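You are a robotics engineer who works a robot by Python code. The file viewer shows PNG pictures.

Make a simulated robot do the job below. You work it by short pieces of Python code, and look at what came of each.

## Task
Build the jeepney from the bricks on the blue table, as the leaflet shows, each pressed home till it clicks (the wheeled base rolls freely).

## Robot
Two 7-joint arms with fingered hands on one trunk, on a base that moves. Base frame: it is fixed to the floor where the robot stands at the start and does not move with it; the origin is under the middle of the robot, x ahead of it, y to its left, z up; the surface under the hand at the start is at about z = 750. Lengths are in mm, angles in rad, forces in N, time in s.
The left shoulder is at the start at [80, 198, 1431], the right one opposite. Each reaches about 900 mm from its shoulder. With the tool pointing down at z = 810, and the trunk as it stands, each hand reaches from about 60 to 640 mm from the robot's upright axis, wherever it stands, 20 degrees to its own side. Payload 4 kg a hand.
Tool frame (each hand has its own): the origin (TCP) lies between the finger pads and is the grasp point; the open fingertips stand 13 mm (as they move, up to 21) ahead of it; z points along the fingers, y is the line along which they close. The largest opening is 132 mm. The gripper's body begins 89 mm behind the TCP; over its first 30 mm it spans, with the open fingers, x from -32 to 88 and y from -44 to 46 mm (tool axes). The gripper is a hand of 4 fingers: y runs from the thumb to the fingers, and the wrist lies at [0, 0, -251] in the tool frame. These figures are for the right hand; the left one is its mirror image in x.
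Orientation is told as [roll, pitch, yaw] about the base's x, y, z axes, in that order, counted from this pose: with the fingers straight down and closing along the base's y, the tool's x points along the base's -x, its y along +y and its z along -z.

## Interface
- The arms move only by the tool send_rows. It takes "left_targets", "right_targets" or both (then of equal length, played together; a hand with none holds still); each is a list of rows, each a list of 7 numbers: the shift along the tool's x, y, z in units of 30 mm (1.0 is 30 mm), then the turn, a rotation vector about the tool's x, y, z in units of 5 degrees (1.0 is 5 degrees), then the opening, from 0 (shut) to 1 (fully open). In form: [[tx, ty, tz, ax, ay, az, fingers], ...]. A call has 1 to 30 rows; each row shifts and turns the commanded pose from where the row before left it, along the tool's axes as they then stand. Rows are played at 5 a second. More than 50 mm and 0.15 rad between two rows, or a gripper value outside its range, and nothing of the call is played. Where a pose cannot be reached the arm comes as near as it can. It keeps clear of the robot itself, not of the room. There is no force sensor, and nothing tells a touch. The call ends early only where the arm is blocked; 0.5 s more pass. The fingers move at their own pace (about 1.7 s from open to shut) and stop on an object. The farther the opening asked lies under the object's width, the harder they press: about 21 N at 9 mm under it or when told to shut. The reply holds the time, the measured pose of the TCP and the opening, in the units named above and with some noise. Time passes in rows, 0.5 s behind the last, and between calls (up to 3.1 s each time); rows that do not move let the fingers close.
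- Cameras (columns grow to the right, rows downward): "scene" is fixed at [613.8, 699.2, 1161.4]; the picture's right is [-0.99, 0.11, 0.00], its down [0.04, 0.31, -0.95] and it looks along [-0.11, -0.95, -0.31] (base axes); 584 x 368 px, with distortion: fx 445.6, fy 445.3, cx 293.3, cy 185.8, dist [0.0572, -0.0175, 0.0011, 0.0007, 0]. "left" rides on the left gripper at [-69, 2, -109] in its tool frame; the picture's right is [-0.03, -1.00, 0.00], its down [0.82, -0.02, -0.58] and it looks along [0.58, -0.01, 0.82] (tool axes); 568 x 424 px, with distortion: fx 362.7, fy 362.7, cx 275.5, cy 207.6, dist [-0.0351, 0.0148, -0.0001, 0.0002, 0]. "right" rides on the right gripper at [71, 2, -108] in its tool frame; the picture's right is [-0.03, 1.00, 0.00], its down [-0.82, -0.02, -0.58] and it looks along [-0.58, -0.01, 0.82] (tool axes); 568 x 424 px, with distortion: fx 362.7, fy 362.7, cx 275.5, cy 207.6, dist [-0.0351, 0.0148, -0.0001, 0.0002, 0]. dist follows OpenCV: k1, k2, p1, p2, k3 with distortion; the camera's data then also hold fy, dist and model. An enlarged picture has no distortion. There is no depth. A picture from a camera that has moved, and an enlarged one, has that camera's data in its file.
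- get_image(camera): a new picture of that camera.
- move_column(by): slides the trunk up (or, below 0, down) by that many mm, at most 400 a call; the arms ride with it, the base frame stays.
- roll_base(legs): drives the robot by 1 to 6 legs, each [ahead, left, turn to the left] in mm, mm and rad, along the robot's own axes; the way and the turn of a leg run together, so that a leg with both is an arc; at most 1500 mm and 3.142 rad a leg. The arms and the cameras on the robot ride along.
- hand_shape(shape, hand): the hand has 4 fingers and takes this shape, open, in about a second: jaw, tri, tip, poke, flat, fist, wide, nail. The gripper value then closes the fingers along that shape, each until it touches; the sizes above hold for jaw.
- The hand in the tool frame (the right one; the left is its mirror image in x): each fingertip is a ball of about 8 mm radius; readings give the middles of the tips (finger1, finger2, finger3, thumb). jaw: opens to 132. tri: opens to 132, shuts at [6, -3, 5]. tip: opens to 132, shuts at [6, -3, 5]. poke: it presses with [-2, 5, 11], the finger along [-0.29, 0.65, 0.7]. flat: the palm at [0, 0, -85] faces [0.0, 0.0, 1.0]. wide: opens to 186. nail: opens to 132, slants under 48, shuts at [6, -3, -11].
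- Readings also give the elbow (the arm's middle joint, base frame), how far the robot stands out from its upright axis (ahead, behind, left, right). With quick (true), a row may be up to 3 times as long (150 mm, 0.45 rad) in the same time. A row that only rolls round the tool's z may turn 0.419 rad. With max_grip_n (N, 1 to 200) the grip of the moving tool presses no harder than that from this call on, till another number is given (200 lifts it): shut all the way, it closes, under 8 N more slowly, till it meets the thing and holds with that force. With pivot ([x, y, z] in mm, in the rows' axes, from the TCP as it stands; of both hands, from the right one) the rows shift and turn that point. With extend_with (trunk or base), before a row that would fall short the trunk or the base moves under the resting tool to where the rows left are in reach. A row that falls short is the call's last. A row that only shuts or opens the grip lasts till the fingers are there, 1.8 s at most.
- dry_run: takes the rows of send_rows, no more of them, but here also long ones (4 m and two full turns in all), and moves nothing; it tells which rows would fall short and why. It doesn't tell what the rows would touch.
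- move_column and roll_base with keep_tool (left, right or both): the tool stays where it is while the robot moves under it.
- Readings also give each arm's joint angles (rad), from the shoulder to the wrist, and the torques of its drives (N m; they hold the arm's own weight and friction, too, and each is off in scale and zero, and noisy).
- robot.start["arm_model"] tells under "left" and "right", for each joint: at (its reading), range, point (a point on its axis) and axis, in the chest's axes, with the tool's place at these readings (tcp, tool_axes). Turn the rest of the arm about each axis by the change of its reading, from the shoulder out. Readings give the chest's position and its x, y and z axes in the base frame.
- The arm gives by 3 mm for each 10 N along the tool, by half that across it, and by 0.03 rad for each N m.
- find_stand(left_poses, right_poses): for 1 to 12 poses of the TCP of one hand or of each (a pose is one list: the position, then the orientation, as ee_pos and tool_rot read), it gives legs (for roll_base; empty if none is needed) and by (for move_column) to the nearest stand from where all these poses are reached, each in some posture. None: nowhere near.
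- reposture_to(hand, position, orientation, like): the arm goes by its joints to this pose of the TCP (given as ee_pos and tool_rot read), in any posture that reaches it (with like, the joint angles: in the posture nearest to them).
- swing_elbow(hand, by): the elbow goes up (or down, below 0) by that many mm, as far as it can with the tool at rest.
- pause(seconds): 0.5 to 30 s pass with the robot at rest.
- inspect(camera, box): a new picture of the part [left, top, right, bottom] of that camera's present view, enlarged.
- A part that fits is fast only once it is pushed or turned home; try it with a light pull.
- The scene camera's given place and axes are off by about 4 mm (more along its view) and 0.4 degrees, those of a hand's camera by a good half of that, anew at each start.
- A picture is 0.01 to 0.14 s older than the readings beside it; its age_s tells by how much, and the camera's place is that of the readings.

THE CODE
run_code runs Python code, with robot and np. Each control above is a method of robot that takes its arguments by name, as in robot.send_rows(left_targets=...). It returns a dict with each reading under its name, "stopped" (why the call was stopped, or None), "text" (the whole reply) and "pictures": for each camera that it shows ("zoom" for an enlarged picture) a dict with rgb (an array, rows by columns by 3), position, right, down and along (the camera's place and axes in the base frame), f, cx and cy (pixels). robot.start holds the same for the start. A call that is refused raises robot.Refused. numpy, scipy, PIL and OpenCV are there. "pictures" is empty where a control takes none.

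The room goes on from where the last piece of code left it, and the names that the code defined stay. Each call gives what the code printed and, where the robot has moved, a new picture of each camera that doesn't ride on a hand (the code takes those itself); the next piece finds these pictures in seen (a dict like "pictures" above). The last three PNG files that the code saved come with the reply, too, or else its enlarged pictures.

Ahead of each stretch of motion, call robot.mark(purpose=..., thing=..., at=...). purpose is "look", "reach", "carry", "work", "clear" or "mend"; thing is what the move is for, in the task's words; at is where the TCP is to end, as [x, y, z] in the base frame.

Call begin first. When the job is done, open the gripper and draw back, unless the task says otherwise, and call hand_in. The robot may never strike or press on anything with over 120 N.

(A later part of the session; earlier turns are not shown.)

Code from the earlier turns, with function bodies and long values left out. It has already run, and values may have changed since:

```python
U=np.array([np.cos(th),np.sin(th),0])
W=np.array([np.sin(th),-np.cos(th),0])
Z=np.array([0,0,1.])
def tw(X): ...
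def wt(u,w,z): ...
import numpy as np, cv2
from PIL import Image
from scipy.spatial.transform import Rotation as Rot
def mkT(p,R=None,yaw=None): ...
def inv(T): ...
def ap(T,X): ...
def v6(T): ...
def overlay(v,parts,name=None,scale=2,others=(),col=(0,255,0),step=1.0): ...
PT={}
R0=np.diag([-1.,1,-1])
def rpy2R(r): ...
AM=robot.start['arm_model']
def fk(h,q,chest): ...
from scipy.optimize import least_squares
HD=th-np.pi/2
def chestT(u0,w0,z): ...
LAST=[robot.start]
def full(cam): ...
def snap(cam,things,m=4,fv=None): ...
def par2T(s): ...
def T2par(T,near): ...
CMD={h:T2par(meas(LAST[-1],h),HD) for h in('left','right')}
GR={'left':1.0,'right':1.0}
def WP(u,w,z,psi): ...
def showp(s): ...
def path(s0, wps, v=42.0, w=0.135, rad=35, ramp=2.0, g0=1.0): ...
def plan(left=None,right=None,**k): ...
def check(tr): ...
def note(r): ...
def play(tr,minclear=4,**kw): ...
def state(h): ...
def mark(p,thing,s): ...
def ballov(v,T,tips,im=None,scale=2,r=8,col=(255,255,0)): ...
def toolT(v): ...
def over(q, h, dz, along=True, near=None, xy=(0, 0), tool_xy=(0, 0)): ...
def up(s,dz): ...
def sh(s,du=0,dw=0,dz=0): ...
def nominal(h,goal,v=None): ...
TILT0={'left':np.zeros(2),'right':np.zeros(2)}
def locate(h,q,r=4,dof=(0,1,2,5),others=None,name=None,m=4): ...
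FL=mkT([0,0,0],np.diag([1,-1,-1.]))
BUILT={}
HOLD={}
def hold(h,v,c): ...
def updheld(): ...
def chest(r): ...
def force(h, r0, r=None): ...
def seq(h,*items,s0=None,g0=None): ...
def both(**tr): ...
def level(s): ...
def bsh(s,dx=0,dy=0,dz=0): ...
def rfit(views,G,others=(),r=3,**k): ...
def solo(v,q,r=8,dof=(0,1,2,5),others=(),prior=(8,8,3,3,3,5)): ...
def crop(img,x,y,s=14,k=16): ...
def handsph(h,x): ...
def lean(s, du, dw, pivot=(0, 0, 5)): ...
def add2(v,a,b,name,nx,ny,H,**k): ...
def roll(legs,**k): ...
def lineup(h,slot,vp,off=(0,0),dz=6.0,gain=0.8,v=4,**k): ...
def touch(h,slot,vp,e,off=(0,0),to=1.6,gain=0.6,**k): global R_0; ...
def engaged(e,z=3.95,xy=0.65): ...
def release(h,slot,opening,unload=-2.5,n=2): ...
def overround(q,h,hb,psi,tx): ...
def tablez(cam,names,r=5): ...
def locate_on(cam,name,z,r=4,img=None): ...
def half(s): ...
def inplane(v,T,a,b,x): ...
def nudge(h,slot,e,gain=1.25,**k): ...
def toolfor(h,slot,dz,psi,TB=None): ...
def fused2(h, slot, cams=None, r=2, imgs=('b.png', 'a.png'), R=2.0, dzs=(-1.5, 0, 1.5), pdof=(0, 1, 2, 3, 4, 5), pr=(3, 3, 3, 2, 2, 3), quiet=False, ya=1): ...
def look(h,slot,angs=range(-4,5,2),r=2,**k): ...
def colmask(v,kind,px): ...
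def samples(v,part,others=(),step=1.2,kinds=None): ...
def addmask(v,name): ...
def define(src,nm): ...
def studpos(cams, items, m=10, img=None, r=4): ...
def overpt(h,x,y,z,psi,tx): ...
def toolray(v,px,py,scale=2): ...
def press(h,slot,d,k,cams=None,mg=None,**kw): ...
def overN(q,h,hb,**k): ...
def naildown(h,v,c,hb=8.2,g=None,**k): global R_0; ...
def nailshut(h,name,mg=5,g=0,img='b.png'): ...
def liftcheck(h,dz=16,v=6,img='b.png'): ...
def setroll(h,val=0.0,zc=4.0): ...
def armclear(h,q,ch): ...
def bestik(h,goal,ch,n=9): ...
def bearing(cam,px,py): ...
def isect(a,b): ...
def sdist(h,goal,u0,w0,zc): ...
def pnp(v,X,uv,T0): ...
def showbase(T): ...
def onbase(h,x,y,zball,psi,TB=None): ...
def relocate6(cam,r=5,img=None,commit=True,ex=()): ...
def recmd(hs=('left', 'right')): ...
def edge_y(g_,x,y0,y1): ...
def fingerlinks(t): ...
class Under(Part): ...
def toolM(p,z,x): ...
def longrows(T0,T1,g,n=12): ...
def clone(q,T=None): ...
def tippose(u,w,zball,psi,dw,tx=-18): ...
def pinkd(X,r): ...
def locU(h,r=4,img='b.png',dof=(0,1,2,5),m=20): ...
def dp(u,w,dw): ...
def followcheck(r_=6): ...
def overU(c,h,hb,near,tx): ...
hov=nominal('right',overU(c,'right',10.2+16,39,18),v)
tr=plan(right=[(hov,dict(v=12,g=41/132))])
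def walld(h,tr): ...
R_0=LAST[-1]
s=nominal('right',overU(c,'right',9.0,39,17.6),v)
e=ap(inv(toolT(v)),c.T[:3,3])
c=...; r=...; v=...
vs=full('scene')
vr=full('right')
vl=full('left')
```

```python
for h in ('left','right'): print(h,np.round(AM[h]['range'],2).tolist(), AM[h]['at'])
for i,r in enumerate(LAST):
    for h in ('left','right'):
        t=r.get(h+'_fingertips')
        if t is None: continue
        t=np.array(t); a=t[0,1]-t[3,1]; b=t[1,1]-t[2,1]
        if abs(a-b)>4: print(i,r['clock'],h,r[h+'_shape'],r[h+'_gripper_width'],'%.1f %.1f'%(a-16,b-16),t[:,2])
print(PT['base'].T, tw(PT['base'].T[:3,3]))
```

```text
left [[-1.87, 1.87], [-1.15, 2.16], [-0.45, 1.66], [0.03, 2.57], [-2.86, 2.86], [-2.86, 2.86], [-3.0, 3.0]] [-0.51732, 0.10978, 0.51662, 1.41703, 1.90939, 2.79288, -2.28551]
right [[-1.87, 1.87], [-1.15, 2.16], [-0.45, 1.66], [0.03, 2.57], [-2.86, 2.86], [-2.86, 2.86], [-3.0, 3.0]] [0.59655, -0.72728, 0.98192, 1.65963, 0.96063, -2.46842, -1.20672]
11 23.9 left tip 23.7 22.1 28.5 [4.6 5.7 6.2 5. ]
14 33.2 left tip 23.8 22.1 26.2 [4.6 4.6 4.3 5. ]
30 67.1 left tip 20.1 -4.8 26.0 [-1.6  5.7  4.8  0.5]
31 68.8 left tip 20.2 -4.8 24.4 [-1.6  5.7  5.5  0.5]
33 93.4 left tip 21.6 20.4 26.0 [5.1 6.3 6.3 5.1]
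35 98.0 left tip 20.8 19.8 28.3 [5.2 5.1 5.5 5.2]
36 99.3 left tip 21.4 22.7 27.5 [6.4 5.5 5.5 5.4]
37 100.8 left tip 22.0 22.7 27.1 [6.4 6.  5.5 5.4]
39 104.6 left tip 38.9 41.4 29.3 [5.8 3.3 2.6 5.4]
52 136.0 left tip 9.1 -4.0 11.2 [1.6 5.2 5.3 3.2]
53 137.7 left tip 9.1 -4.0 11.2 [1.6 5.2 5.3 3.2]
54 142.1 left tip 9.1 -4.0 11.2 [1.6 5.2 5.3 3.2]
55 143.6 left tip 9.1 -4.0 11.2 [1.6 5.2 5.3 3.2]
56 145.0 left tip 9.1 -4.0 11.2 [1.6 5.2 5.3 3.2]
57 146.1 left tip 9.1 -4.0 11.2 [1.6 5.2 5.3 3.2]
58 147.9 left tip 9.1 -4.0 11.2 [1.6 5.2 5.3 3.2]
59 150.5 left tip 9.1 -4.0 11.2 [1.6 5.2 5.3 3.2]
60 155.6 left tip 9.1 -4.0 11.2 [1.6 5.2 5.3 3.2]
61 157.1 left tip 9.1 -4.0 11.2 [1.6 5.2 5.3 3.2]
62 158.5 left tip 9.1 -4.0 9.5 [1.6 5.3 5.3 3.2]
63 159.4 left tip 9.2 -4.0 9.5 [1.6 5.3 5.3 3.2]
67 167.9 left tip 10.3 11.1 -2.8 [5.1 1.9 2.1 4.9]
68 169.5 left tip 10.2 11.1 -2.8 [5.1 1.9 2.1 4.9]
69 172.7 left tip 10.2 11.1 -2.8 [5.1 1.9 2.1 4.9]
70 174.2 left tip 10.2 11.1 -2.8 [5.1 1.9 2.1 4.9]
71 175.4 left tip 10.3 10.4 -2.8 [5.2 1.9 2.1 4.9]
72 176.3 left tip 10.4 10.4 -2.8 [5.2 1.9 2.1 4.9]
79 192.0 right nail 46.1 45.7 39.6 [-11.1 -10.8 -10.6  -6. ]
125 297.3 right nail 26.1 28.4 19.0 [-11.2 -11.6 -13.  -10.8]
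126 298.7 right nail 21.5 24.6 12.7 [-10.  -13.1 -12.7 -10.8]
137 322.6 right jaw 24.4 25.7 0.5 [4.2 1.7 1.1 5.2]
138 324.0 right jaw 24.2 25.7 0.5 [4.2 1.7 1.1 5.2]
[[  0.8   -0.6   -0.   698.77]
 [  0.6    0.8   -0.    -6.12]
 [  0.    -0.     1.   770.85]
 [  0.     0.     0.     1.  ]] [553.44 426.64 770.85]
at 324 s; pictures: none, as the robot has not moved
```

```python
for h in ('left','right'): print(h,np.round(AM[h]['axis'],2).tolist(),np.round(AM[h]['point']).tolist())
Q={h:np.array([r[h+'_joint angles'] for r in LAST if h+'_joint angles' in r]) for h in('left','right')}
for h in Q: print(h,'min',Q[h].min(0),'max',Q[h].max(0),'med',np.median(Q[h],0))
# plate in giver: centre of the stud face
pg=np.array([17.7,1.3,11.9])
def Drel(sgn,tau,pair=-18,hb=0.5):
    # receiver (left) tool in giver's tool frame. plate frame: z out of studs = +z_g
    y=np.array([sgn,0,0.]); z=np.array([0,0,-1.]); R=np.stack([np.cross(y,z),y,z],1)
    s=-np.sign(pair)   # idle pair at s*x ; fingers point toward idle side
    R=R@Rot.from_rotvec([0,s*np.radians(tau),0]).as_matrix()
    return mkT(pg+[0,0,hb]-R@np.array([pair,0,5.]),R)
D=Drel(1,25); print(D, ap(D,[[18,0,5],[-18,0,5]]))
```

```text
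left [[-0.0, 0.0, 1.0], [-0.49, -0.87, 0.0], [-0.49, -0.87, 0.0], [-0.49, -0.87, 0.0], [-0.77, 0.44, -0.46], [-0.57, 0.65, 0.5], [-0.0, 0.0, 1.0]] [[78.0, 199.0, 100.0], [78.0, 199.0, 0.0], [94.0, 189.0, -167.0], [205.0, 126.0, -282.0], [295.0, 75.0, -269.0], [456.0, -16.0, -174.0], [456.0, -16.0, -244.0]]
right [[0.0, -0.0, -1.0], [-0.56, -0.83, -0.0], [-0.56, -0.83, -0.0], [-0.56, -0.83, -0.0], [0.78, -0.53, 0.34], [0.31, -0.81, -0.5], [0.0, -0.0, -1.0]] [[78.0, -196.0, 100.0], [78.0, -196.0, 0.0], [-14.0, -134.0, -125.0], [50.0, -177.0, -279.0], [136.0, -236.0, -279.0], [298.0, -345.0, -209.0], [298.0, -346.0, -279.0]]
left min [-0.52 -0.68 -0.01  0.8   1.91  1.75 -2.93] max [0.87 0.38 0.88 1.91 2.66 2.8  1.17] med [ 0.53 -0.07  0.6   1.21  2.36  2.21 -2.48]
right min [-1.12 -0.73  0.26  0.46  0.25 -2.56 -2.89] max [ 1.02  0.5   1.42  1.7   1.03 -1.22  1.61] med [-0.21 -0.16  0.57  1.08  0.65 -1.98 -0.3 ]
[[ 0.    1.    0.   17.7 ]
 [ 0.91  0.    0.42 15.5 ]
 [ 0.42  0.   -0.91 24.54]
 [ 0.    0.    0.    1.  ]] [[17.7  33.93 27.61]
 [17.7   1.3  12.4 ]]
at 324 s; pictures: none, as the robot has not moved
```

```python
import time
chA=chestT(375,105,1420)
def armseg(h,q,ch):
    T,P_=fk(h,q,ch); return T,P_
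qn={'left':np.array([0.53,-0.07,0.6,1.21,2.36,2.21,-1.0]),'right':np.array([0.2,-0.16,0.57,1.08,0.65,-1.98,-0.3])}
rgs={h:np.array(AM[h]['range']) for h in qn}
lo=np.r_[rgs['left'][:,0]+.25,rgs['right'][:,0]+.25]; hi=np.r_[rgs['left'][:,1]-.25,rgs['right'][:,1]-.25]
lo[5]=0.45; hi[12]=-0.45
wq=np.array([1,1,1.5,1,1,1,.3]*2)
def solveHO(sgn,tau,x0,Mt,wM=0.01):
    D=Drel(sgn,tau)
    def f(x):
        TL,_=fk('left',x[:7],chA); TR,_=fk('right',x[7:],chA); E=inv(TR@D)@TL
        return np.r_[E[:3,3]*0.5,150*Rot.from_matrix(E[:3,:3]).as_rotvec(),wq*(x-np.r_[qn['left'],qn['right']]),wM*(tw(TR[:3,3])-Mt)]
    s=least_squares(f,np.clip(x0,lo+.01,hi-.01),bounds=(lo,hi),max_nfev=60); return s
rng=np.random.default_rng(0); res=[]; t0=time.time()
for i in range(16):
    sgn=(1,-1)[i%2]; x0=np.r_[qn['left'],qn['right']]+rng.normal(0,0.7,14)*np.array([.5,.5,.3,.5,1,1,2]*2)
    s=solveHO(sgn,25,x0,np.array([480,500,1000.])); TL,PL=fk('left',s.x[:7],chA); TR,PR=fk('right',s.x[7:],chA)
    res.append((s.cost,sgn,s.x))
    print(sgn,'cost %.2f err %.2f'%(s.cost,np.linalg.norm(s.fun[:6])),'M',tw(TR[:3,3]).round(),'zR',tw(TR[:3,2]).round(2),'xR',tw(TR[:3,0]).round(2),'zL',tw(TL[:3,2]).round(2),'\n   ',s.x.round(2))
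    if time.time()-t0>100: break
```

```text
1 cost 4.47 err 0.07 M [477. 382. 883.] zR [0.56 0.76 0.33] xR [-0.83  0.49  0.28] zL [-0.53 -0.5  -0.68] 
    [ 0.1  -0.37  1.04  0.69  2.61  2.61  0.87  1.62 -0.48  0.12  0.3   1.77 -2.38  0.55]
-1 cost 4.74 err 0.09 M [426. 333. 846.] zR [ 0.74 -0.45 -0.5 ] xR [-0.52 -0.86  0.01] zL [-0.85  0.52  0.08] 
    [ 1.62 -0.36  0.45  0.28  2.61  2.61  0.7  -0.23 -0.41  0.57  1.07  1.66 -2.04 -1.33]
1 cost 4.16 err 0.02 M [486. 411. 871.] zR [0.47 0.87 0.17] xR [-0.84  0.38  0.39] zL [-0.54 -0.65 -0.53] 
    [ 0.1   0.11  0.72  0.28  2.61  2.61  0.6   1.62 -0.79  0.35  0.46  1.79 -2.17  0.37]
-1 cost 4.74 err 0.04 M [428. 333. 845.] zR [ 0.74 -0.45 -0.5 ] xR [-0.52 -0.86  0.01] zL [-0.85  0.52  0.09] 
    [ 1.62 -0.33  0.42  0.28  2.61  2.61  0.7  -0.24 -0.4   0.55  1.08  1.66 -2.03 -1.33]
1 cost 6.65 err 0.06 M [407. 332. 863.] zR [ 0.55 -0.8  -0.23] xR [-0.25  0.11 -0.96] zL [-0.83  0.48  0.27] 
    [ 1.58  0.08 -0.2   0.28  2.61  2.61  2.18 -0.26  0.11  0.39  0.47  2.   -2.61 -2.75]
-1 cost 5.34 err 0.08 M [486. 474. 969.] zR [ 0.33 -0.75 -0.58] xR [-0.83  0.07 -0.56] zL [-0.11  0.96  0.27] 
    [-0.97 -0.61  0.28  1.1   0.39  1.57 -0.1  -0.44  0.47  0.57  0.31  1.81 -2.61 -1.89]
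1 cost 5.15 err 0.08 M [479. 490. 972.] zR [ 0.24 -0.7  -0.67] xR [ 0.74 -0.31  0.59] zL [0.04 0.9  0.42] 
    [-0.86 -0.52  0.35  0.91  0.22  1.82 -0.27 -0.46  0.48  0.64  0.29  1.68 -2.6   1.01]
-1 cost 5.23 err 0.02 M [486. 492. 975.] zR [ 0.21 -0.7  -0.68] xR [-0.88  0.17 -0.44] zL [-0.01  0.93  0.37] 
    [-0.91 -0.47  0.33  0.88  0.28  1.75 -0.02 -0.49  0.55  0.57  0.28  1.66 -2.61 -1.86]
1 cost 5.89 err 0.04 M [324. 504. 982.] zR [-0.16  0.76  0.63] xR [-0.98 -0.2  -0.  ] zL [ 0.09 -0.43 -0.9 ] 
    [-0.58  0.39  0.88  0.29  2.24  2.61  0.9  -0.96  0.1   0.18  0.29 -1.23 -2.56  0.48]
-1 cost 5.70 err 0.28 M [490. 588. 955.] zR [0.83 0.52 0.19] xR [ 0.4  -0.8   0.45] zL [-0.59 -0.6  -0.54] 
    [ 0.18  1.05 -0.2   0.28  2.61  2.61  1.66 -0.36  0.01  0.03  1.03  2.61 -1.11 -1.65]
1 cost 5.14 err 0.02 M [481. 495. 974.] zR [ 0.23 -0.7  -0.68] xR [ 0.74 -0.32  0.58] zL [0.06 0.9  0.43] 
    [-0.84 -0.51  0.33  0.92  0.22  1.81 -0.26 -0.47  0.53  0.58  0.29  1.67 -2.61  1.01]
-1 cost 5.35 err 0.07 M [487. 469. 965.] zR [ 0.33 -0.7  -0.63] xR [-0.83  0.11 -0.55] zL [-0.1   0.93  0.35] 
    [-0.93 -0.54  0.3   0.92  0.24  1.72 -0.07 -0.46  0.34  0.65  0.46  1.79 -2.61 -1.86]
1 cost 4.21 err 0.04 M [483. 405. 869.] zR [0.48 0.85 0.23] xR [-0.85  0.38  0.38] zL [-0.53 -0.61 -0.58] 
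    [ 0.09 -0.03  0.81  0.41  2.61  2.61  0.65  1.62 -0.61  0.23  0.31  1.77 -2.19  0.31]
-1 cost 5.03 err 0.10 M [522. 400. 859.] zR [0.48 0.87 0.15] xR [ 0.55 -0.16 -0.82] zL [-0.72 -0.58 -0.37] 
    [ 0.35  0.43  0.19  0.28  2.61  2.61 -0.13  1.56 -0.61  0.09  0.37  1.74 -2.03  2.72]
1 cost 26.97 err 0.05 M [ 224.  276. 1308.] zR [ 0.56  0.38 -0.73] xR [-0.8   0.03 -0.6 ] zL [-0.43 -0.73  0.53] 
    [-0.72 -0.15  0.44  1.52 -1.67  2.11 -2.71 -1.54  1.21  1.41  2.32 -1.66 -2.61  2.75]
-1 cost 7.90 err 0.25 M [ 281.  497. 1079.] zR [-0.04  0.41  0.91] xR [ 0.46  0.82 -0.34] zL [-0.34 -0.2  -0.92] 
    [-0.5  -0.09  1.32  0.77  2.51  2.61  0.15 -0.49 -0.02  0.11  0.72 -1.82 -2.6   2.75]
at 324 s; pictures: none, as the robot has not moved
```

```python
chA=chestT(395,105,1420)
def iksol(h,Tg,ch,br,q3=0.55,tries=8):
    rg=np.array(AM[h]['range']).copy(); rg[5]=[0.2,2.86] if br>0 else [-2.86,-0.2]; out=[]
    for k in range(tries):
        q0=np.array([0.2,-0.1,q3,1.0,rng.uniform(-1,2.7),br*1.9,rng.uniform(-2.8,2.8)])
        def f(q):
            T,_=fk(h,q,ch); return np.r_[T[:3,3]-Tg[:3,3],300*Rot.from_matrix(T[:3,:3]@Tg[:3,:3].T).as_rotvec(),1.0*(q[2]-q3)]
        s=least_squares(f,q0,bounds=(rg[:,0]+.01,rg[:,1]-.01),max_nfev=50)
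        if np.linalg.norm(s.fun[:6])<0.5: return s.x
    return None
def HO(M,az,el,camup,tau=25):
    z=np.cos(np.radians(el))*(np.cos(np.radians(az))*U+np.sin(np.radians(az))*W)+np.sin(np.radians(el))*Z
    x=Z-z*(z@Z); x=x/np.linalg.norm(x)*(1 if camup else -1)
    G=toolM([0,0,0],z,x); G[:3,3]=wt(*M)-G[:3,:3]@pg
    for sgn in(1,-1):
        L=G@Drel(sgn,tau)
        if L[:3,0]@W>0: return G,L,sgn
for M in [(500,530,930),(500,520,980),(480,520,1020)]:
  for el in (0,15):
    for cu in (True,False):
        G,L,sgn=HO(M,15,el,cu); qR=iksol('right',G,chA,-1); qL=iksol('left',L,chA,-1)
        print(M,el,cu,sgn,'R',None if qR is None else (qR.round(2),round(armclear('right',qR,chA)[0])),'L',None if qL is None else qL.round(2))
for psi in (-90,0,90,180,270):
    q=iksol('left',par2T(WP(615,427,815,psi)),chA,-1); print(psi,q if q is None else q.round(2))
```

```text
(500, 530, 930) 0 True 1 R (array([-0.17, -0.24,  0.55,  0.69,  2.23, -1.44, -0.21]), 73) L [ 0.47  0.03  0.55  0.39  2.23 -2.28 -1.36]
(500, 530, 930) 0 False -1 R (array([-0.17, -0.41,  0.85,  0.62,  2.2 , -1.42,  2.99]), 89) L [ 0.47  0.03  0.55  0.39  2.23 -2.28 -1.36]
(500, 530, 930) 15 True 1 R (array([-0.21,  0.32,  0.08,  0.19,  2.71, -1.87, -0.46]), 36) L [ 0.45 -0.16  0.55  0.89  2.03 -2.18 -1.26]
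(500, 530, 930) 15 False -1 R (array([-0.18, -0.08,  0.55,  0.32,  2.61, -1.76,  2.81]), 53) L [ 0.45 -0.16  0.55  0.89  2.03 -2.18 -1.26]
(500, 520, 980) 0 True 1 R (array([-0.18, -0.39,  0.55,  1.04,  2.13, -1.37, -0.01]), 107) L [ 0.48 -0.15  0.55  0.84  2.35 -2.37 -1.03]
(500, 520, 980) 0 False -1 R (array([-0.17, -0.68,  1.33,  0.4 ,  2.2 , -1.41,  2.99]), 122) L [ 0.48 -0.15  0.55  0.84  2.35 -2.37 -1.03]
(500, 520, 980) 15 True 1 R (array([-0.22, -0.2 ,  0.55,  0.56,  2.58, -1.65, -0.28]), 70) L [ 0.47 -0.24  0.55  1.17  2.13 -2.29 -1.02]
(500, 520, 980) 15 False -1 R (array([-0.19, -0.32,  0.58,  0.8 ,  2.5 , -1.58,  2.99]), 87) L [ 0.47 -0.24  0.55  1.17  2.13 -2.29 -1.02]
(480, 520, 1020) 0 True 1 R (array([-0.1 , -0.45,  0.55,  1.24,  2.07, -1.44,  0.17]), 127) L [ 0.43 -0.24  0.55  1.08  2.37 -2.3  -0.91]
(480, 520, 1020) 0 False -1 R (array([-0.1 , -0.48,  0.55,  1.39,  2.02, -1.43, -2.84]), 142) L [ 0.43 -0.24  0.55  1.08  2.37 -2.3  -0.91]
(480, 520, 1020) 15 True 1 R (array([-0.15, -0.34,  0.6 ,  0.83,  2.48, -1.61, -0.11]), 90) L [ 0.41 -0.29  0.55  1.35  2.15 -2.26 -0.88]
(480, 520, 1020) 15 False -1 R (array([-0.12, -0.58,  1.22,  0.34,  2.52, -1.7 ,  2.99]), 107) L [ 0.41 -0.29  0.55  1.35  2.15 -2.26 -0.88]
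-90 [ 0.09 -0.57  0.55  1.57  0.6  -1.87  0.51]
0 [ 0.09 -0.58  0.55  1.57  0.6  -1.87  2.08]
90 [ 0.09 -0.58  0.55  1.57  0.6  -1.87 -2.63]
180 [ 0.09 -0.58  0.55  1.57  0.6  -1.87 -1.06]
270 [ 0.09 -0.57  0.55  1.57  0.6  -1.87  0.51]
at 324 s; pictures: none, as the robot has not moved
```

```python
print(v6(HOLD['right'][1]@FL))
g1=sh(up(CMD['right'],55),0,-10); g2=WP(305,785,1066,35); g2[4:]=CMD['right'][4:]
tr=plan(right=[(g1,dict(v=10)),(g2,dict(v=28))]); check(tr); print('wall',walld('right',tr['right']))
for x in tr['right'][::4]:
    o=bestik('right',x[:6],chest(LAST[-1]),5); print(showp(x),[round(a[0]) for a in o])
```

```text
[ 17.73   1.29  11.89  -1.22   0.32 179.72]
right 16 rows; clearance leaflet/other hand (np.float64(58.1), np.float64(405.9))
every row is in reach
right fingertips at the last pose, as now bent (base frame): [[707.0, -415.0, 1062.0], [737.0, -438.0, 1066.0], [732.0, -453.0, 1067.0], [693.0, -454.0, 1063.0]]
wall 9.507619034444929
u 293.2 w 809.9 z 778.1 psi 38.9 tilt 0.00 0.00 [20, 22, 43, 55]
u 293.3 w 803.1 z 818.2 psi 38.9 tilt 0.00 0.00 [33, 34, 49, 74]
u 297.1 w 795.3 z 908.1 psi 37.6 tilt 0.00 0.00 [77, 78, 91, 115, 135]
u 302.3 w 788.6 z 1011.7 psi 35.9 tilt 0.00 0.00 [123, 162, 203]
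at 324 s; pictures: scene
```

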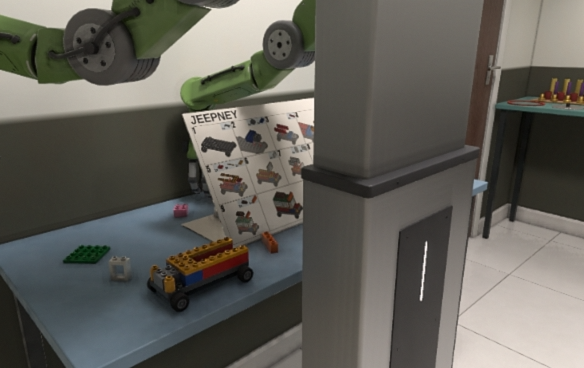

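```python
mark('mend','red 2x2 plate (lift it out from behind the leaflet)',g2)
g1=sh(up(CMD['right'],45),0,-8)
r=play(plan(right=[(g1,dict(v=10))])); print(r['right_fingertips'])
H0=HOLD['right'][1].copy(); updheld(); v,c=locU('right',r=2,dof=range(6)); d=v6(inv(H0)@inv(toolT(v))@c.T); print('creep',d)
```

```text
t 325.9 right u 294.5 w 800.7 z 822.2 psi 38.8 tilt -0.17 0.28 | err [ 1.31 -1.68  1.8  -0.1  -0.17  0.28] open 24.2 q7 -1.48 chest 1420
[[18.1, 21.5, 4.2], [-18.5, 9.1, 1.7], [-17.7, -7.4, 1.1], [18.6, -20.2, 5.2]]
right rpu     u 280.1 w 786.3 z 811.8  yaw(vs u) -50.9 0.81 332 in tool [ 17.65   1.29  12.07  -0.88   0.44 179.73]
creep [ 0.07 -0.   -0.18  0.08  0.21 -0.01]
at 326 s; pictures: scene, b.png
```

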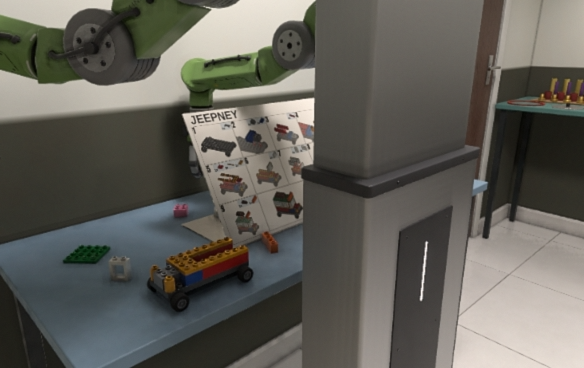

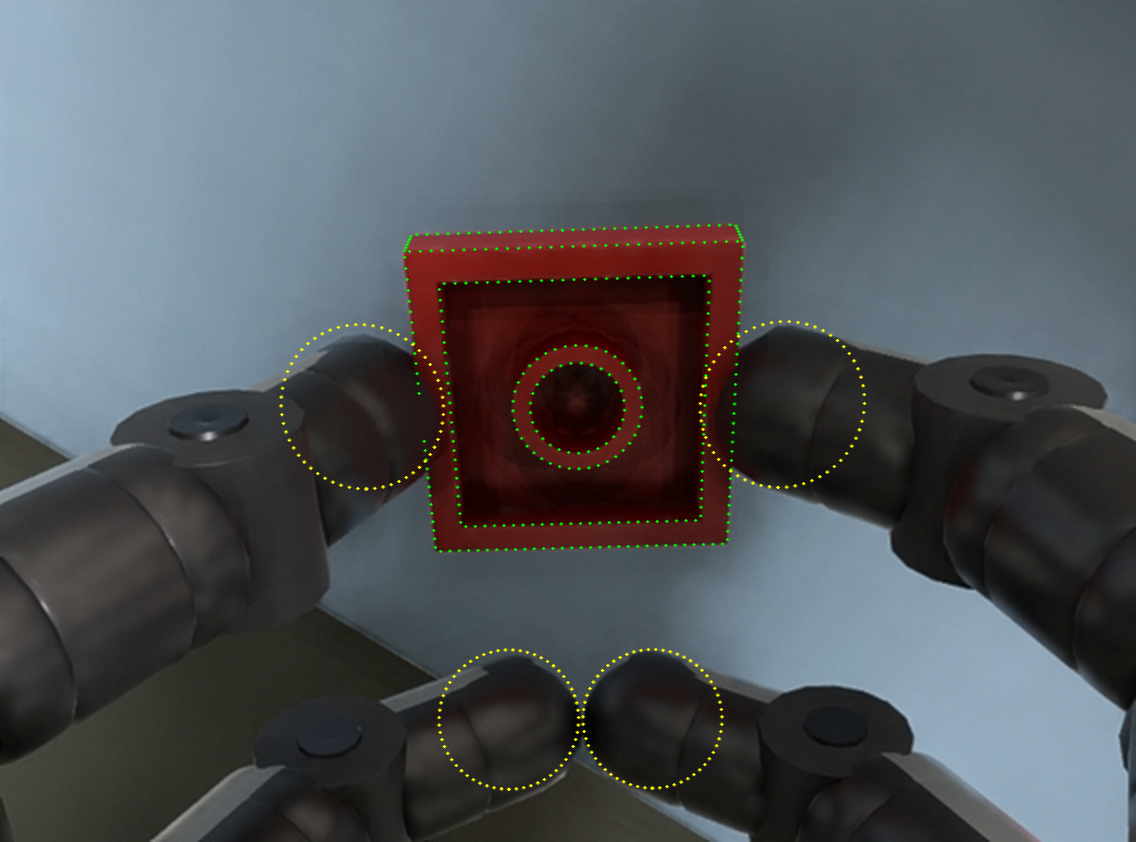

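```python
def inhand(h='right',n=4):
    out=[]
    for i in range(n):
        updheld(); q=PT[HOLD[h][0]]; v=snap(h,[q],m=12); addmask(v,q.name); c,s=solo(v,q,r=1.5,dof=range(6),prior=(8,8,3,3,3,8)); out.append(v6(inv(toolT(v))@c.T@FL))
    out=np.array(out); print('t',LAST[-1]['clock'],'in tool',out.mean(0),'sd',out.std(0)); return v,c
inhand()
r=play(plan(right=[(g2,dict(v=30))])); print(r['right_fingertips'])
v,c=inhand(); Image.fromarray(ballov(v,toolT(v),LAST[-1]['right_fingertips'],overlay(v,[c]))).save('b.png')
```

```text
t 325.9 in tool [ 17.69   1.29  11.96  -0.99   0.43 179.71] sd [0.   0.   0.01 0.02 0.01 0.  ]
t 328.5 right u 304.9 w 784.0 z 1067.3 psi 34.8 tilt -0.24 0.02 | err [-0.07 -1.04  1.3  -0.23 -0.24  0.02] open 24.2 q7 -0.87 chest 1420
[[18.1, 21.5, 4.2], [-18.5, 9.1, 1.7], [-17.7, -7.4, 1.1], [18.6, -20.2, 5.2]]
t 328.5 in tool [ 17.59   1.3   11.97  -1.51   0.29 179.78] sd [0.   0.   0.   0.01 0.02 0.01]
at 329 s; pictures: scene, b.png
```

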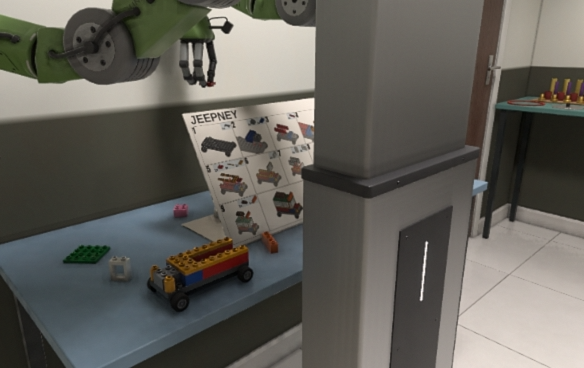

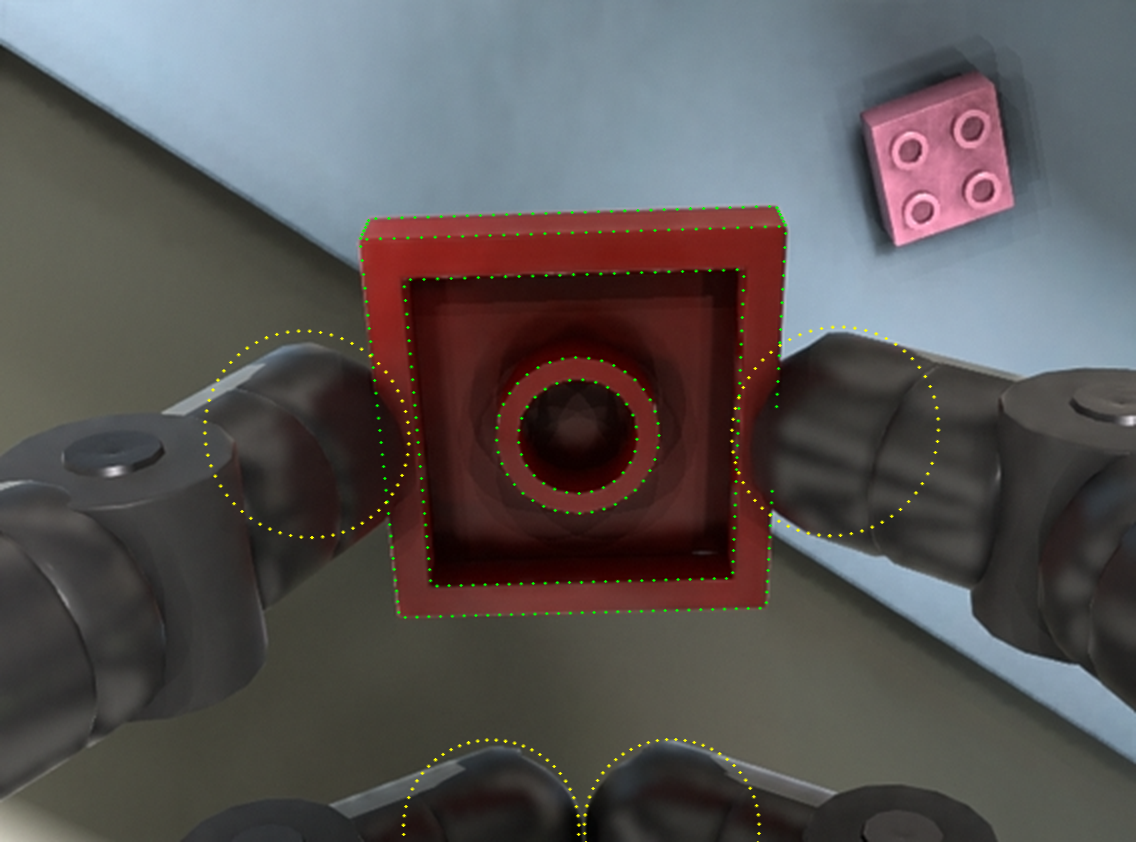

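```python
hold('right',v,c)
mark('mend','red 2x2 plate (bring it to the front)',sh(CMD['right'],-4,-176))
r=roll([[-176,-4,float(HD-LAST[-1]['robot x, y, heading'][2])]]); recmd()
v,c=inhand(n=1); hold('right',v,c)
```

```text
None robot at [379.84  98.67] heading vs table 0.2
t 330.6 left u 813.5 w 529.5 z 931.8 psi 5.3 tilt 0.02 -0.45 | err [-3.12 -1.23  1.8  -0.14  0.02 -0.45] open 16.3 q7 -2.87 chest 1419
t 330.6 right u 302.2 w 606.8 z 1067.6 psi 35.1 tilt -0.27 -0.09 | err [-4.92 -1.53  1.6  -0.29 -0.27 -0.09] open 24.2 q7 -0.87 chest 1419
t 330.6 left u 813.5 w 529.5 z 931.8 psi 5.3 tilt 0.02 -0.45 | err [-0.   -1.5   1.8   0.    0.02 -0.45] open 16.3 q7 -2.87 chest 1419
t 330.6 right u 302.2 w 606.8 z 1067.6 psi 35.1 tilt -0.27 -0.09 | err [ 0.    0.    1.6   0.   -0.27 -0.09] open 24.2 q7 -0.87 chest 1419
t 330.6 in tool [ 17.78   1.3   11.58  -0.6    0.85 179.75] sd [0. 0. 0. 0. 0. 0.]
at 331 s; pictures: scene, 1431_zoom.png
```

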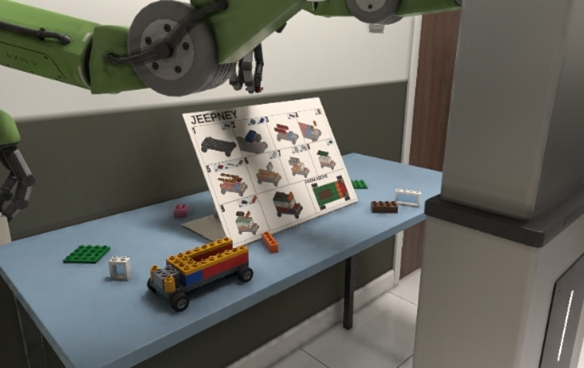

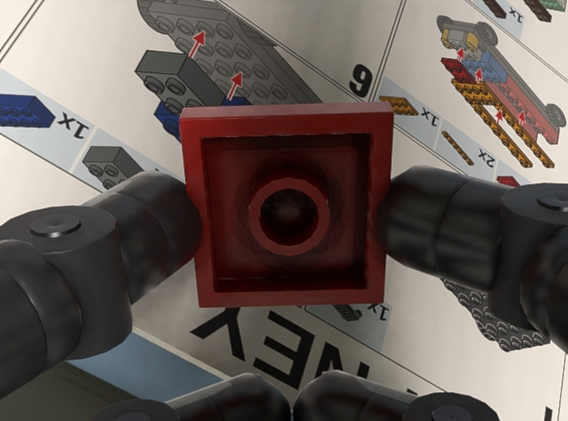

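```python
chA=chest(LAST[-1]); print(TILT0, {k:tw(q.T[:3,3]).round(1).tolist() for k,q in PT.items() if k not in BUILT})
pg=HOLD['right'][1][:3,3].copy(); pg[2]=11.9; print(pg)
G,L,sgn=HO((495,525,960),15,3,True)
gG=T2par(G,HD+np.radians(105)); gL=T2par(L,HD+np.radians(180)); print(showp(gG),'|',showp(gL))
print(iksol('right',G,chA,-1).round(2),iksol('left',L,chA,-1).round(2))
Lpre=L.copy(); Lpre[:3,3]+=G[:3,2]*90; qL1=iksol('left',Lpre,chA,-1); print(qL1.round(2))
vl=full('left'); Image.fromarray(vl.rgb).resize((1136,848),Image.LANCZOS).save('c.png')
sW=WP(742,500,749+39.2,5)
qL0=iksol('left',par2T(up(sW,150)),chA,1); print(qL0.round(2))
for t in np.linspace(0,1,11):
    T,P_=fk('left',qL0+(qL1-qL0)*t,chA); print(tw(T[:3,3]).round(),tw(P_[5]).round(),tw(T[:3,2]).round(2))
```

```text
{'left': array([0., 0.]), 'right': array([0., 0.])} {'base': [553.4, 426.6, 770.9], 'green1': [653.5, 684.8, 748.1], 'win2a': [643.9, 550.0, 748.1], 'win4a': [814.0, 530.4, 890.1], 'pink': [404.1, 753.7, 748.2], 'orange': [364.4, 462.7, 748.2], 'brown': [18.2, 419.8, 748.1], 'win4b': [-61.5, 403.1, 748.1], 'green2': [-91.5, 600.6, 748.1], 'win2b': [167.0, 763.2, 749.0], 'win4c': [75.3, 812.7, 749.0], 'rpu': [291.8, 589.2, 1056.8]}
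[17.78  1.3  11.9 ]
u 484.8 w 520.9 z 941.6 psi 255.0 tilt 35.03 -86.15 | u 503.5 w 542.0 z 960.7 psi 188.8 tilt -64.00 59.35
[-0.21 -0.27  0.55  0.8   2.26 -1.4  -0.17] [ 0.49 -0.08  0.55  0.72  2.27 -2.34 -1.13]
[ 0.64  0.27  0.55  0.19  2.26 -2.52 -1.22]
[ 0.47 -0.17  0.55  1.57  2.12  2.54 -2.97]
[742. 500. 938.] [ 742.  500. 1190.] [-0.  0. -1.]
[848. 518. 931.] [ 757.  515. 1165.] [ 0.36  0.01 -0.93]
[932. 561. 951.] [ 771.  526. 1140.] [ 0.64  0.14 -0.75]
[979. 624. 985.] [ 784.  535. 1116.] [ 0.78  0.35 -0.52]
[ 982.  694. 1020.] [ 796.  541. 1092.] [ 0.74  0.61 -0.29]
[ 941.  755. 1046.] [ 807.  544. 1070.] [ 0.53  0.84 -0.1 ]
[ 868.  790. 1056.] [ 816.  544. 1048.] [0.2  0.98 0.03]
[ 777.  788. 1051.] [ 824.  542. 1028.] [-0.19  0.98  0.09]
[ 690.  745. 1032.] [ 830.  538. 1009.] [-0.56  0.82  0.09]
[ 623.  666. 1003.] [835. 531. 992.] [-0.84  0.54  0.04]
[590. 565. 965.] [838. 522. 977.] [-0.98  0.17 -0.05]
at 331 s; pictures: c.png
```

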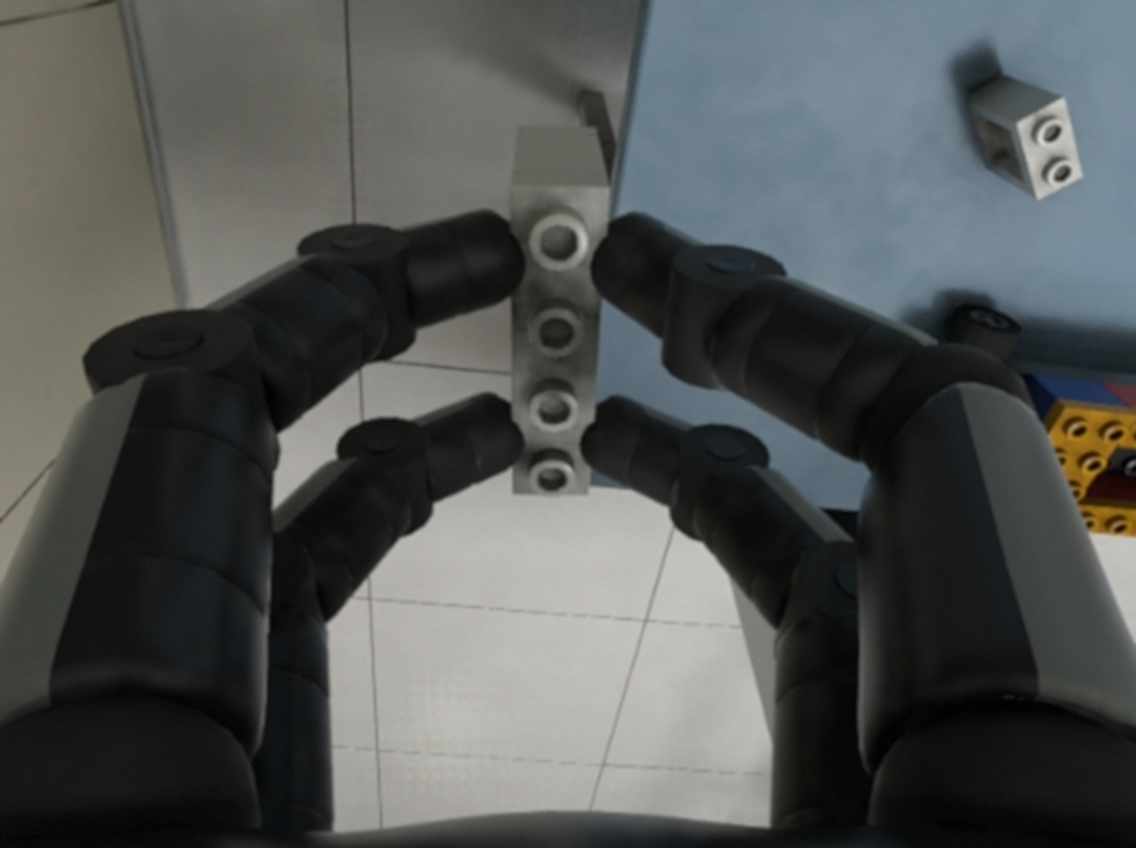

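```python
G,L,sgn=HO((490,525,965),15,3,True)
gG=T2par(G,HD+np.radians(-105)); gL=T2par(L,HD+np.radians(180))
gGpre=gG.copy(); gGpre[:3]-=G[:3,2]*70
v=full('left'); updheld()
va,ca=locate('left',PT['win2a'],r=8); print(tw(ca.T[:3,3]))
vw,cw=locate('left',PT['win4a'],r=2,dof=range(6)); print(v6(inv(toolT(vw))@cw.T@FL), v6(HOLD['left'][1]@FL))
sW=WP(742,500,748.3+39.2-1.8-0.7,5.3)
mid=(CMD['right']+gGpre)/2; mid[:3]=wt(345,540,1020)
trL=seq('left',('move',[(up(sW,25),dict(r=15)),(sW,dict(v=6))]),('wait',1),('grip',40,3),('move',[(up(sW,25),dict(v=14))]))
trR=path(CMD['right'],[(mid,dict(r=80)),gGpre],g0=GR['right'])
tr=both(left=trL,right=trR); check(tr); print(len(trL),len(trR))
for x in trR[::3]:
    T=par2T(x[:6]); q=iksol('right',T,chA,-1); print(showp(x),None if q is None else (q.round(2),round(armclear('right',q,chA)[0])))
```

```text
left win2a   u 642.0 w 550.2 z 746.0  yaw(vs u) 130.0 n 388 inl 0.85 rms 0.32 | in tool [  -3.6  -174.26  182.42]
[642.05 550.22 745.98]
left win4a   u 814.1 w 530.1 z 890.0  yaw(vs u) 95.4 n 505 inl 0.76 rms 0.39 | in tool [-0.21 -0.33 39.29]
[-0.21 -0.33 39.29 -0.05  0.4   0.  ] [-0.47 -0.5  39.19  0.29  0.09 -0.39]
left 24 rows; clearance leaflet/other hand (np.float64(242.1), np.float64(255.1))
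right 24 rows; clearance leaflet/other hand (np.float64(41.2), np.float64(255.1))
every row is in reach
left fingertips at the last pose, as now bent (base frame): [[914.0, 44.0, 808.0], [889.0, 71.0, 807.0], [871.0, 54.0, 806.0], [895.0, 27.0, 806.0]]
right fingertips at the last pose, as now bent (base frame): [[645.0, -172.0, 962.0], [638.0, -160.0, 926.0], [632.0, -146.0, 926.0], [629.0, -133.0, 963.0]]
17 24
u 303.4 w 605.0 z 1064.8 psi 33.2 tilt 0.47 -1.16 (array([-0.26, -0.04,  1.11,  1.  ,  1.31, -2.85, -0.59]), 253)
u 314.1 w 588.2 z 1053.2 psi 15.6 tilt 4.89 -12.02 (array([-0.19, -0.06,  0.83,  1.4 ,  1.52, -2.85, -0.24]), 244)
u 326.1 w 570.6 z 1040.2 psi -3.4 tilt 9.62 -23.67 (array([-0.1 , -0.07,  0.55,  1.71,  1.53, -2.61, -0.11]), 231)
u 339.2 w 554.3 z 1025.9 psi -22.3 tilt 14.36 -35.31 (array([-0.02, -0.22,  0.55,  1.74,  1.47, -2.26, -0.1 ]), 208)
u 353.5 w 539.7 z 1009.9 psi -41.3 tilt 19.09 -46.96 (array([ 0.06, -0.34,  0.55,  1.69,  1.52, -1.99, -0.07]), 182)
u 369.6 w 527.0 z 991.8 psi -60.2 tilt 23.83 -58.60 (array([ 0.1 , -0.43,  0.55,  1.57,  1.64, -1.79, -0.05]), 162)
u 387.4 w 516.5 z 971.4 psi -79.1 tilt 28.56 -70.25 (array([ 0.11, -0.45,  0.55,  1.35,  1.85, -1.67, -0.02]), 139)
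u 405.6 w 506.5 z 950.6 psi -98.1 tilt 33.30 -81.89 (array([ 0.07, -0.4 ,  0.55,  1.04,  2.12, -1.66, -0.  ]), 112)
at 331 s; pictures: scene, 1438_zoom.png, 1440_zoom.png
```

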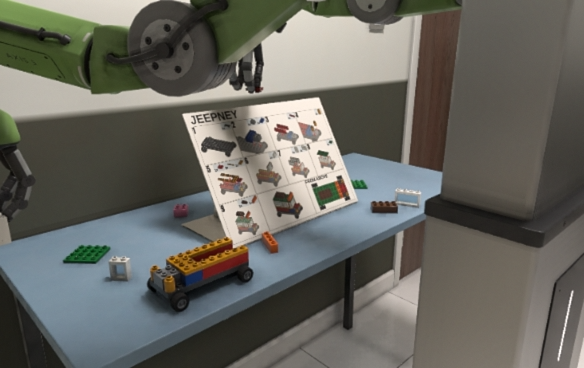

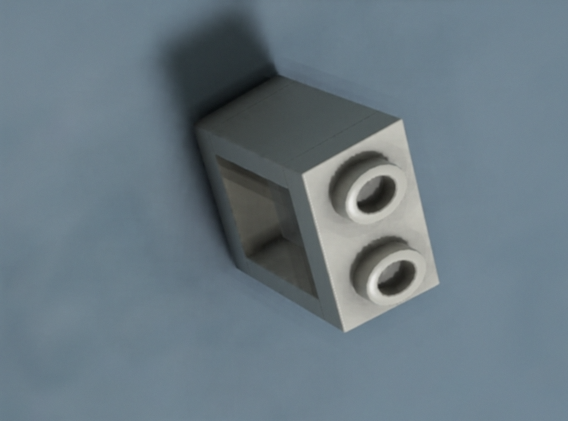

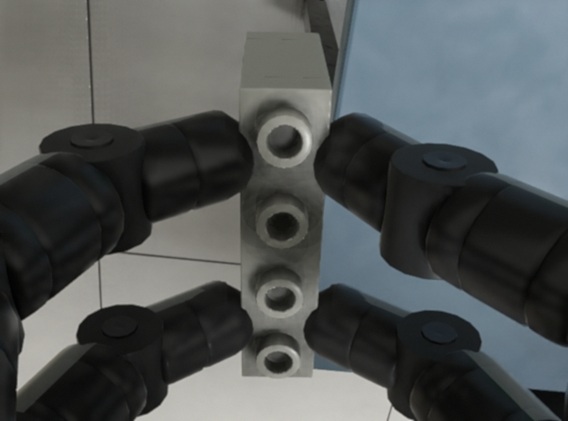

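```python
hold('left',vw,cw)
sW=WP(742,500,785.6,13)
trL=seq('left',('move',[(up(sW,25),dict(r=15,v=25)),(sW,dict(v=5))]),('wait',1),('grip',38,4),('move',[(up(sW,28),dict(v=12))]))
tr=both(left=trL,right=trR); print(len(trL),len(trR))
mark('mend','red 2x2 plate (turn it over; the left hand sets the windscreen down to help)',gGpre)
r=play(tr); print(r['left_fingertips'],r['right_fingertips'])
n,Th=HOLD.pop('left'); PT[n].T=par2T(up(sW,1.8))@Th; 
vw,cw=locate('left',PT['win4a'],r=4,name='c.png',m=15); PT['win4a'].T=cw.T.copy()
v,c=inhand(n=1); Image.fromarray(ballov(v,toolT(v),LAST[-1]['right_fingertips'],overlay(v,[c]))).save('b.png')
```

```text
22 24
t 335.9 left u 741.2 w 498.8 z 813.5 psi 12.8 tilt 0.09 -0.52 | err [-0.81 -1.23 -0.1  -0.18  0.09 -0.52] open 38.1 q7 -2.40 chest 1420
t 335.9 right u 411.0 w 501.9 z 943.5 psi -105.0 tilt 34.71 -85.99 | err [-1.26 -0.93  0.55 -0.01 -0.32  0.16] open 24.2 q7 -0.11 chest 1420
[[-18.1, 25.7, 5.2], [18.4, 26.6, 4.7], [18.3, -26.4, 5.2], [-18.4, -27.4, 5.1]] [[18.1, 21.5, 4.2], [-18.5, 9.1, 1.7], [-17.7, -7.4, 1.1], [18.6, -20.2, 5.2]]
left win4a   u 743.0 w 500.9 z 749.6  yaw(vs u) 103.0 n 518 inl 0.85 rms 0.31 | in tool [-0.14 -0.27 63.6 ]
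t 335.9 in tool [ 17.92   1.26  11.86   0.26   0.96 179.81] sd [0. 0. 0. 0. 0. 0.]
at 336 s; pictures: scene, c.png, b.png
```

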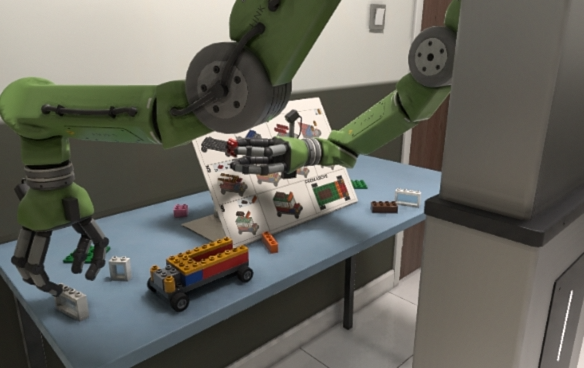

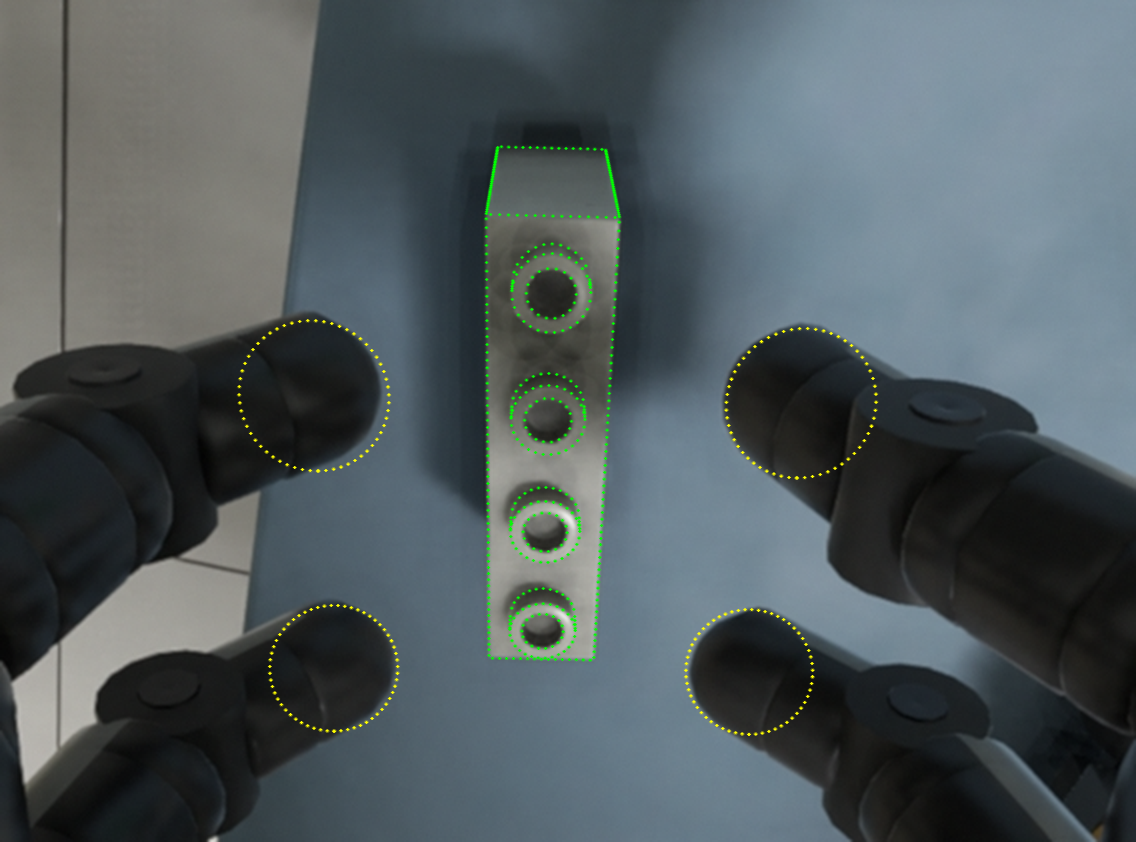

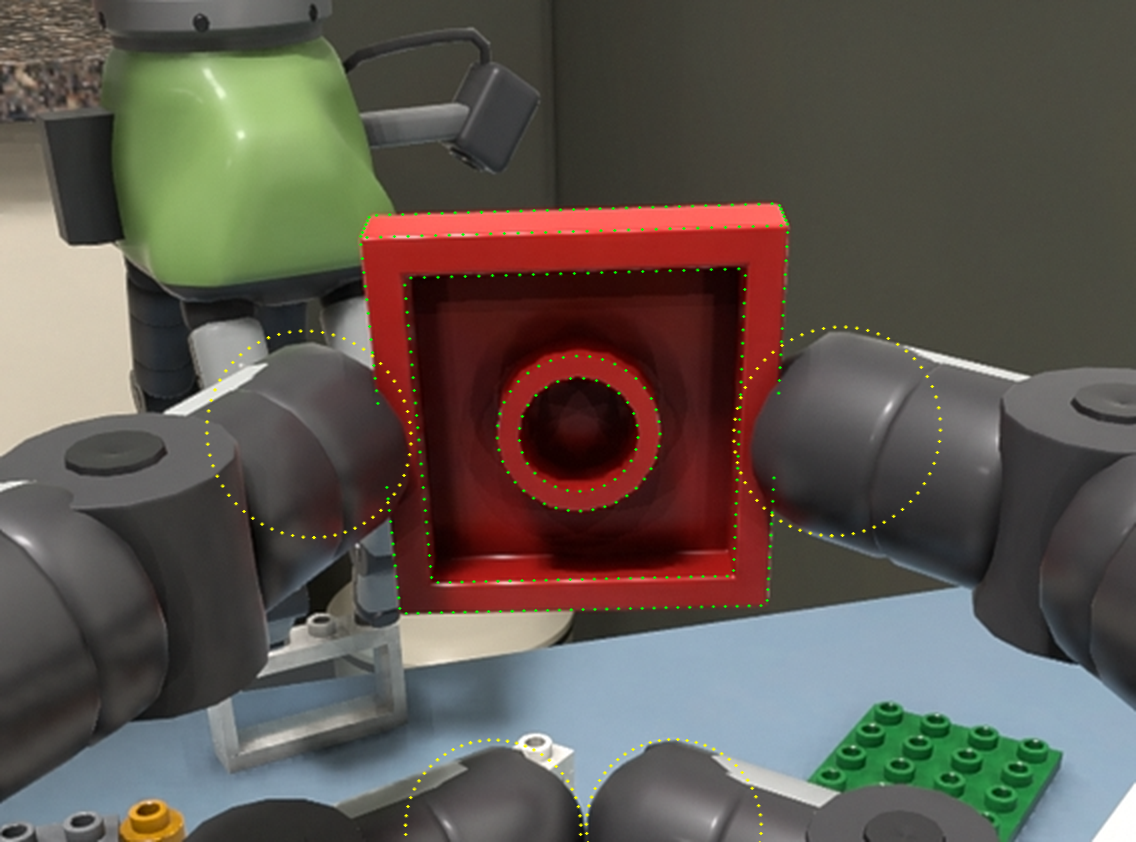

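```python
hold('right',v,c)
Lpre=L.copy(); Lpre[:3,3]+=G[:3,2]*70
qL1=iksol('left',Lpre,chest(LAST[-1]),-1); print(qL1.round(2), tw(Lpre[:3,3]))
def R2rpy(R):
    s=least_squares(lambda a:Rot.from_matrix(rpy2R(a)@R.T).as_rotvec(),Rot.from_matrix(R@R0).as_euler('xyz')); return s.x,s.cost
rpy,cst=R2rpy(Lpre[:3,:3]); print(rpy,cst)
mark('mend','red 2x2 plate (left hand comes to take it over)',Lpre[:3,3])
r=play(plan(left=[WP(725,480,935,25)]))
try:
    r=robot.reposture_to(hand='left',position=[float(x) for x in Lpre[:3,3]],orientation=[float(x) for x in rpy],like=[float(x) for x in qL1]); note(r); print(r['text'])
    CMD['left']=T2par(Lpre,HD+np.radians(180)); state('left'); state('right')
except robot.Refused as ex: print('refused',ex)
```

```text
[ 0.6   0.11  0.55  0.48  2.33 -2.52 -1.08] [566.04 560.08 969.32]
[1.52 0.02 2.39] 6.983221118176535e-32
t 337.3 left u 723.2 w 480.3 z 934.7 psi 25.0 tilt 0.25 -0.39 | err [-1.79  0.27 -0.3  -0.03  0.25 -0.39] open 38.1 q7 -2.45 chest 1420
clock: 344.5
left_ee_pos: [789.4, -104.9, 969.4]
left_tool_rot: [1.524, 0.024, 2.393]
left_gripper_width: 38.4
left_shape: tip
left_fingertips: [[-18.1, 26.8, 4.4], [18.4, 26.6, 4.7], [17.4, -26.6, 4.8], [-18.4, -27.4, 5.1]]
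left_joint angles: [0.609, 0.127, 0.506, 0.508, 2.342, -2.532, -1.072]
left_joint torques: [0.44, 12.1, 8.99, 3.91, 0.8, 0.51, -0.06]
left_elbow: [708.5, 159.4, 1141.9]
right_ee_pos: [630.8, -152.2, 943.6]
right_tool_rot: [3.06, 1.521, 0.303]
right_gripper_width: 24.2
right_shape: jaw
right_fingertips: [[18.1, 21.5, 4.2], [-18.5, 9.1, 1.7], [-17.7, -7.4, 1.1], [18.6, -20.2, 5.2]]
right_joint angles: [0.051, -0.464, 0.895, 0.539, 2.255, -1.709, -0.105]
right_joint torques: [0.36, 5.44, 9.85, 6.41, 0.72, -0.02, 0.03]
right_elbow: [269.2, -55.6, 1135.2]
trunk travel left (down, up): [-829.0, 11.0]
robot x, y, heading: [362.5, 150.5, -0.92]
stands out: [492.0, 275.0, 490.0, 275.0]
chest position: [362.5, 147.9, 1422.8]
chest axes: [[0.6054, -0.7959, -0.0015], [0.7959, 0.6054, -0.0005], [0.0013, -0.0008, 1.0]]
t 344.5 left u 566.1 w 560.1 z 969.4 psi 188.7 tilt -64.04 59.36 | err [ 0.03  0.03  0.08 -0.09 -0.04  0.01] open 38.4 q7 -1.07 chest 1423
t 344.5 right u 411.1 w 502.1 z 943.6 psi -104.9 tilt 34.84 -86.06 | err [-1.16 -0.73  0.65  0.15 -0.19  0.09] open 24.2 q7 -0.10 chest 1423
at 344 s; pictures: scene
```

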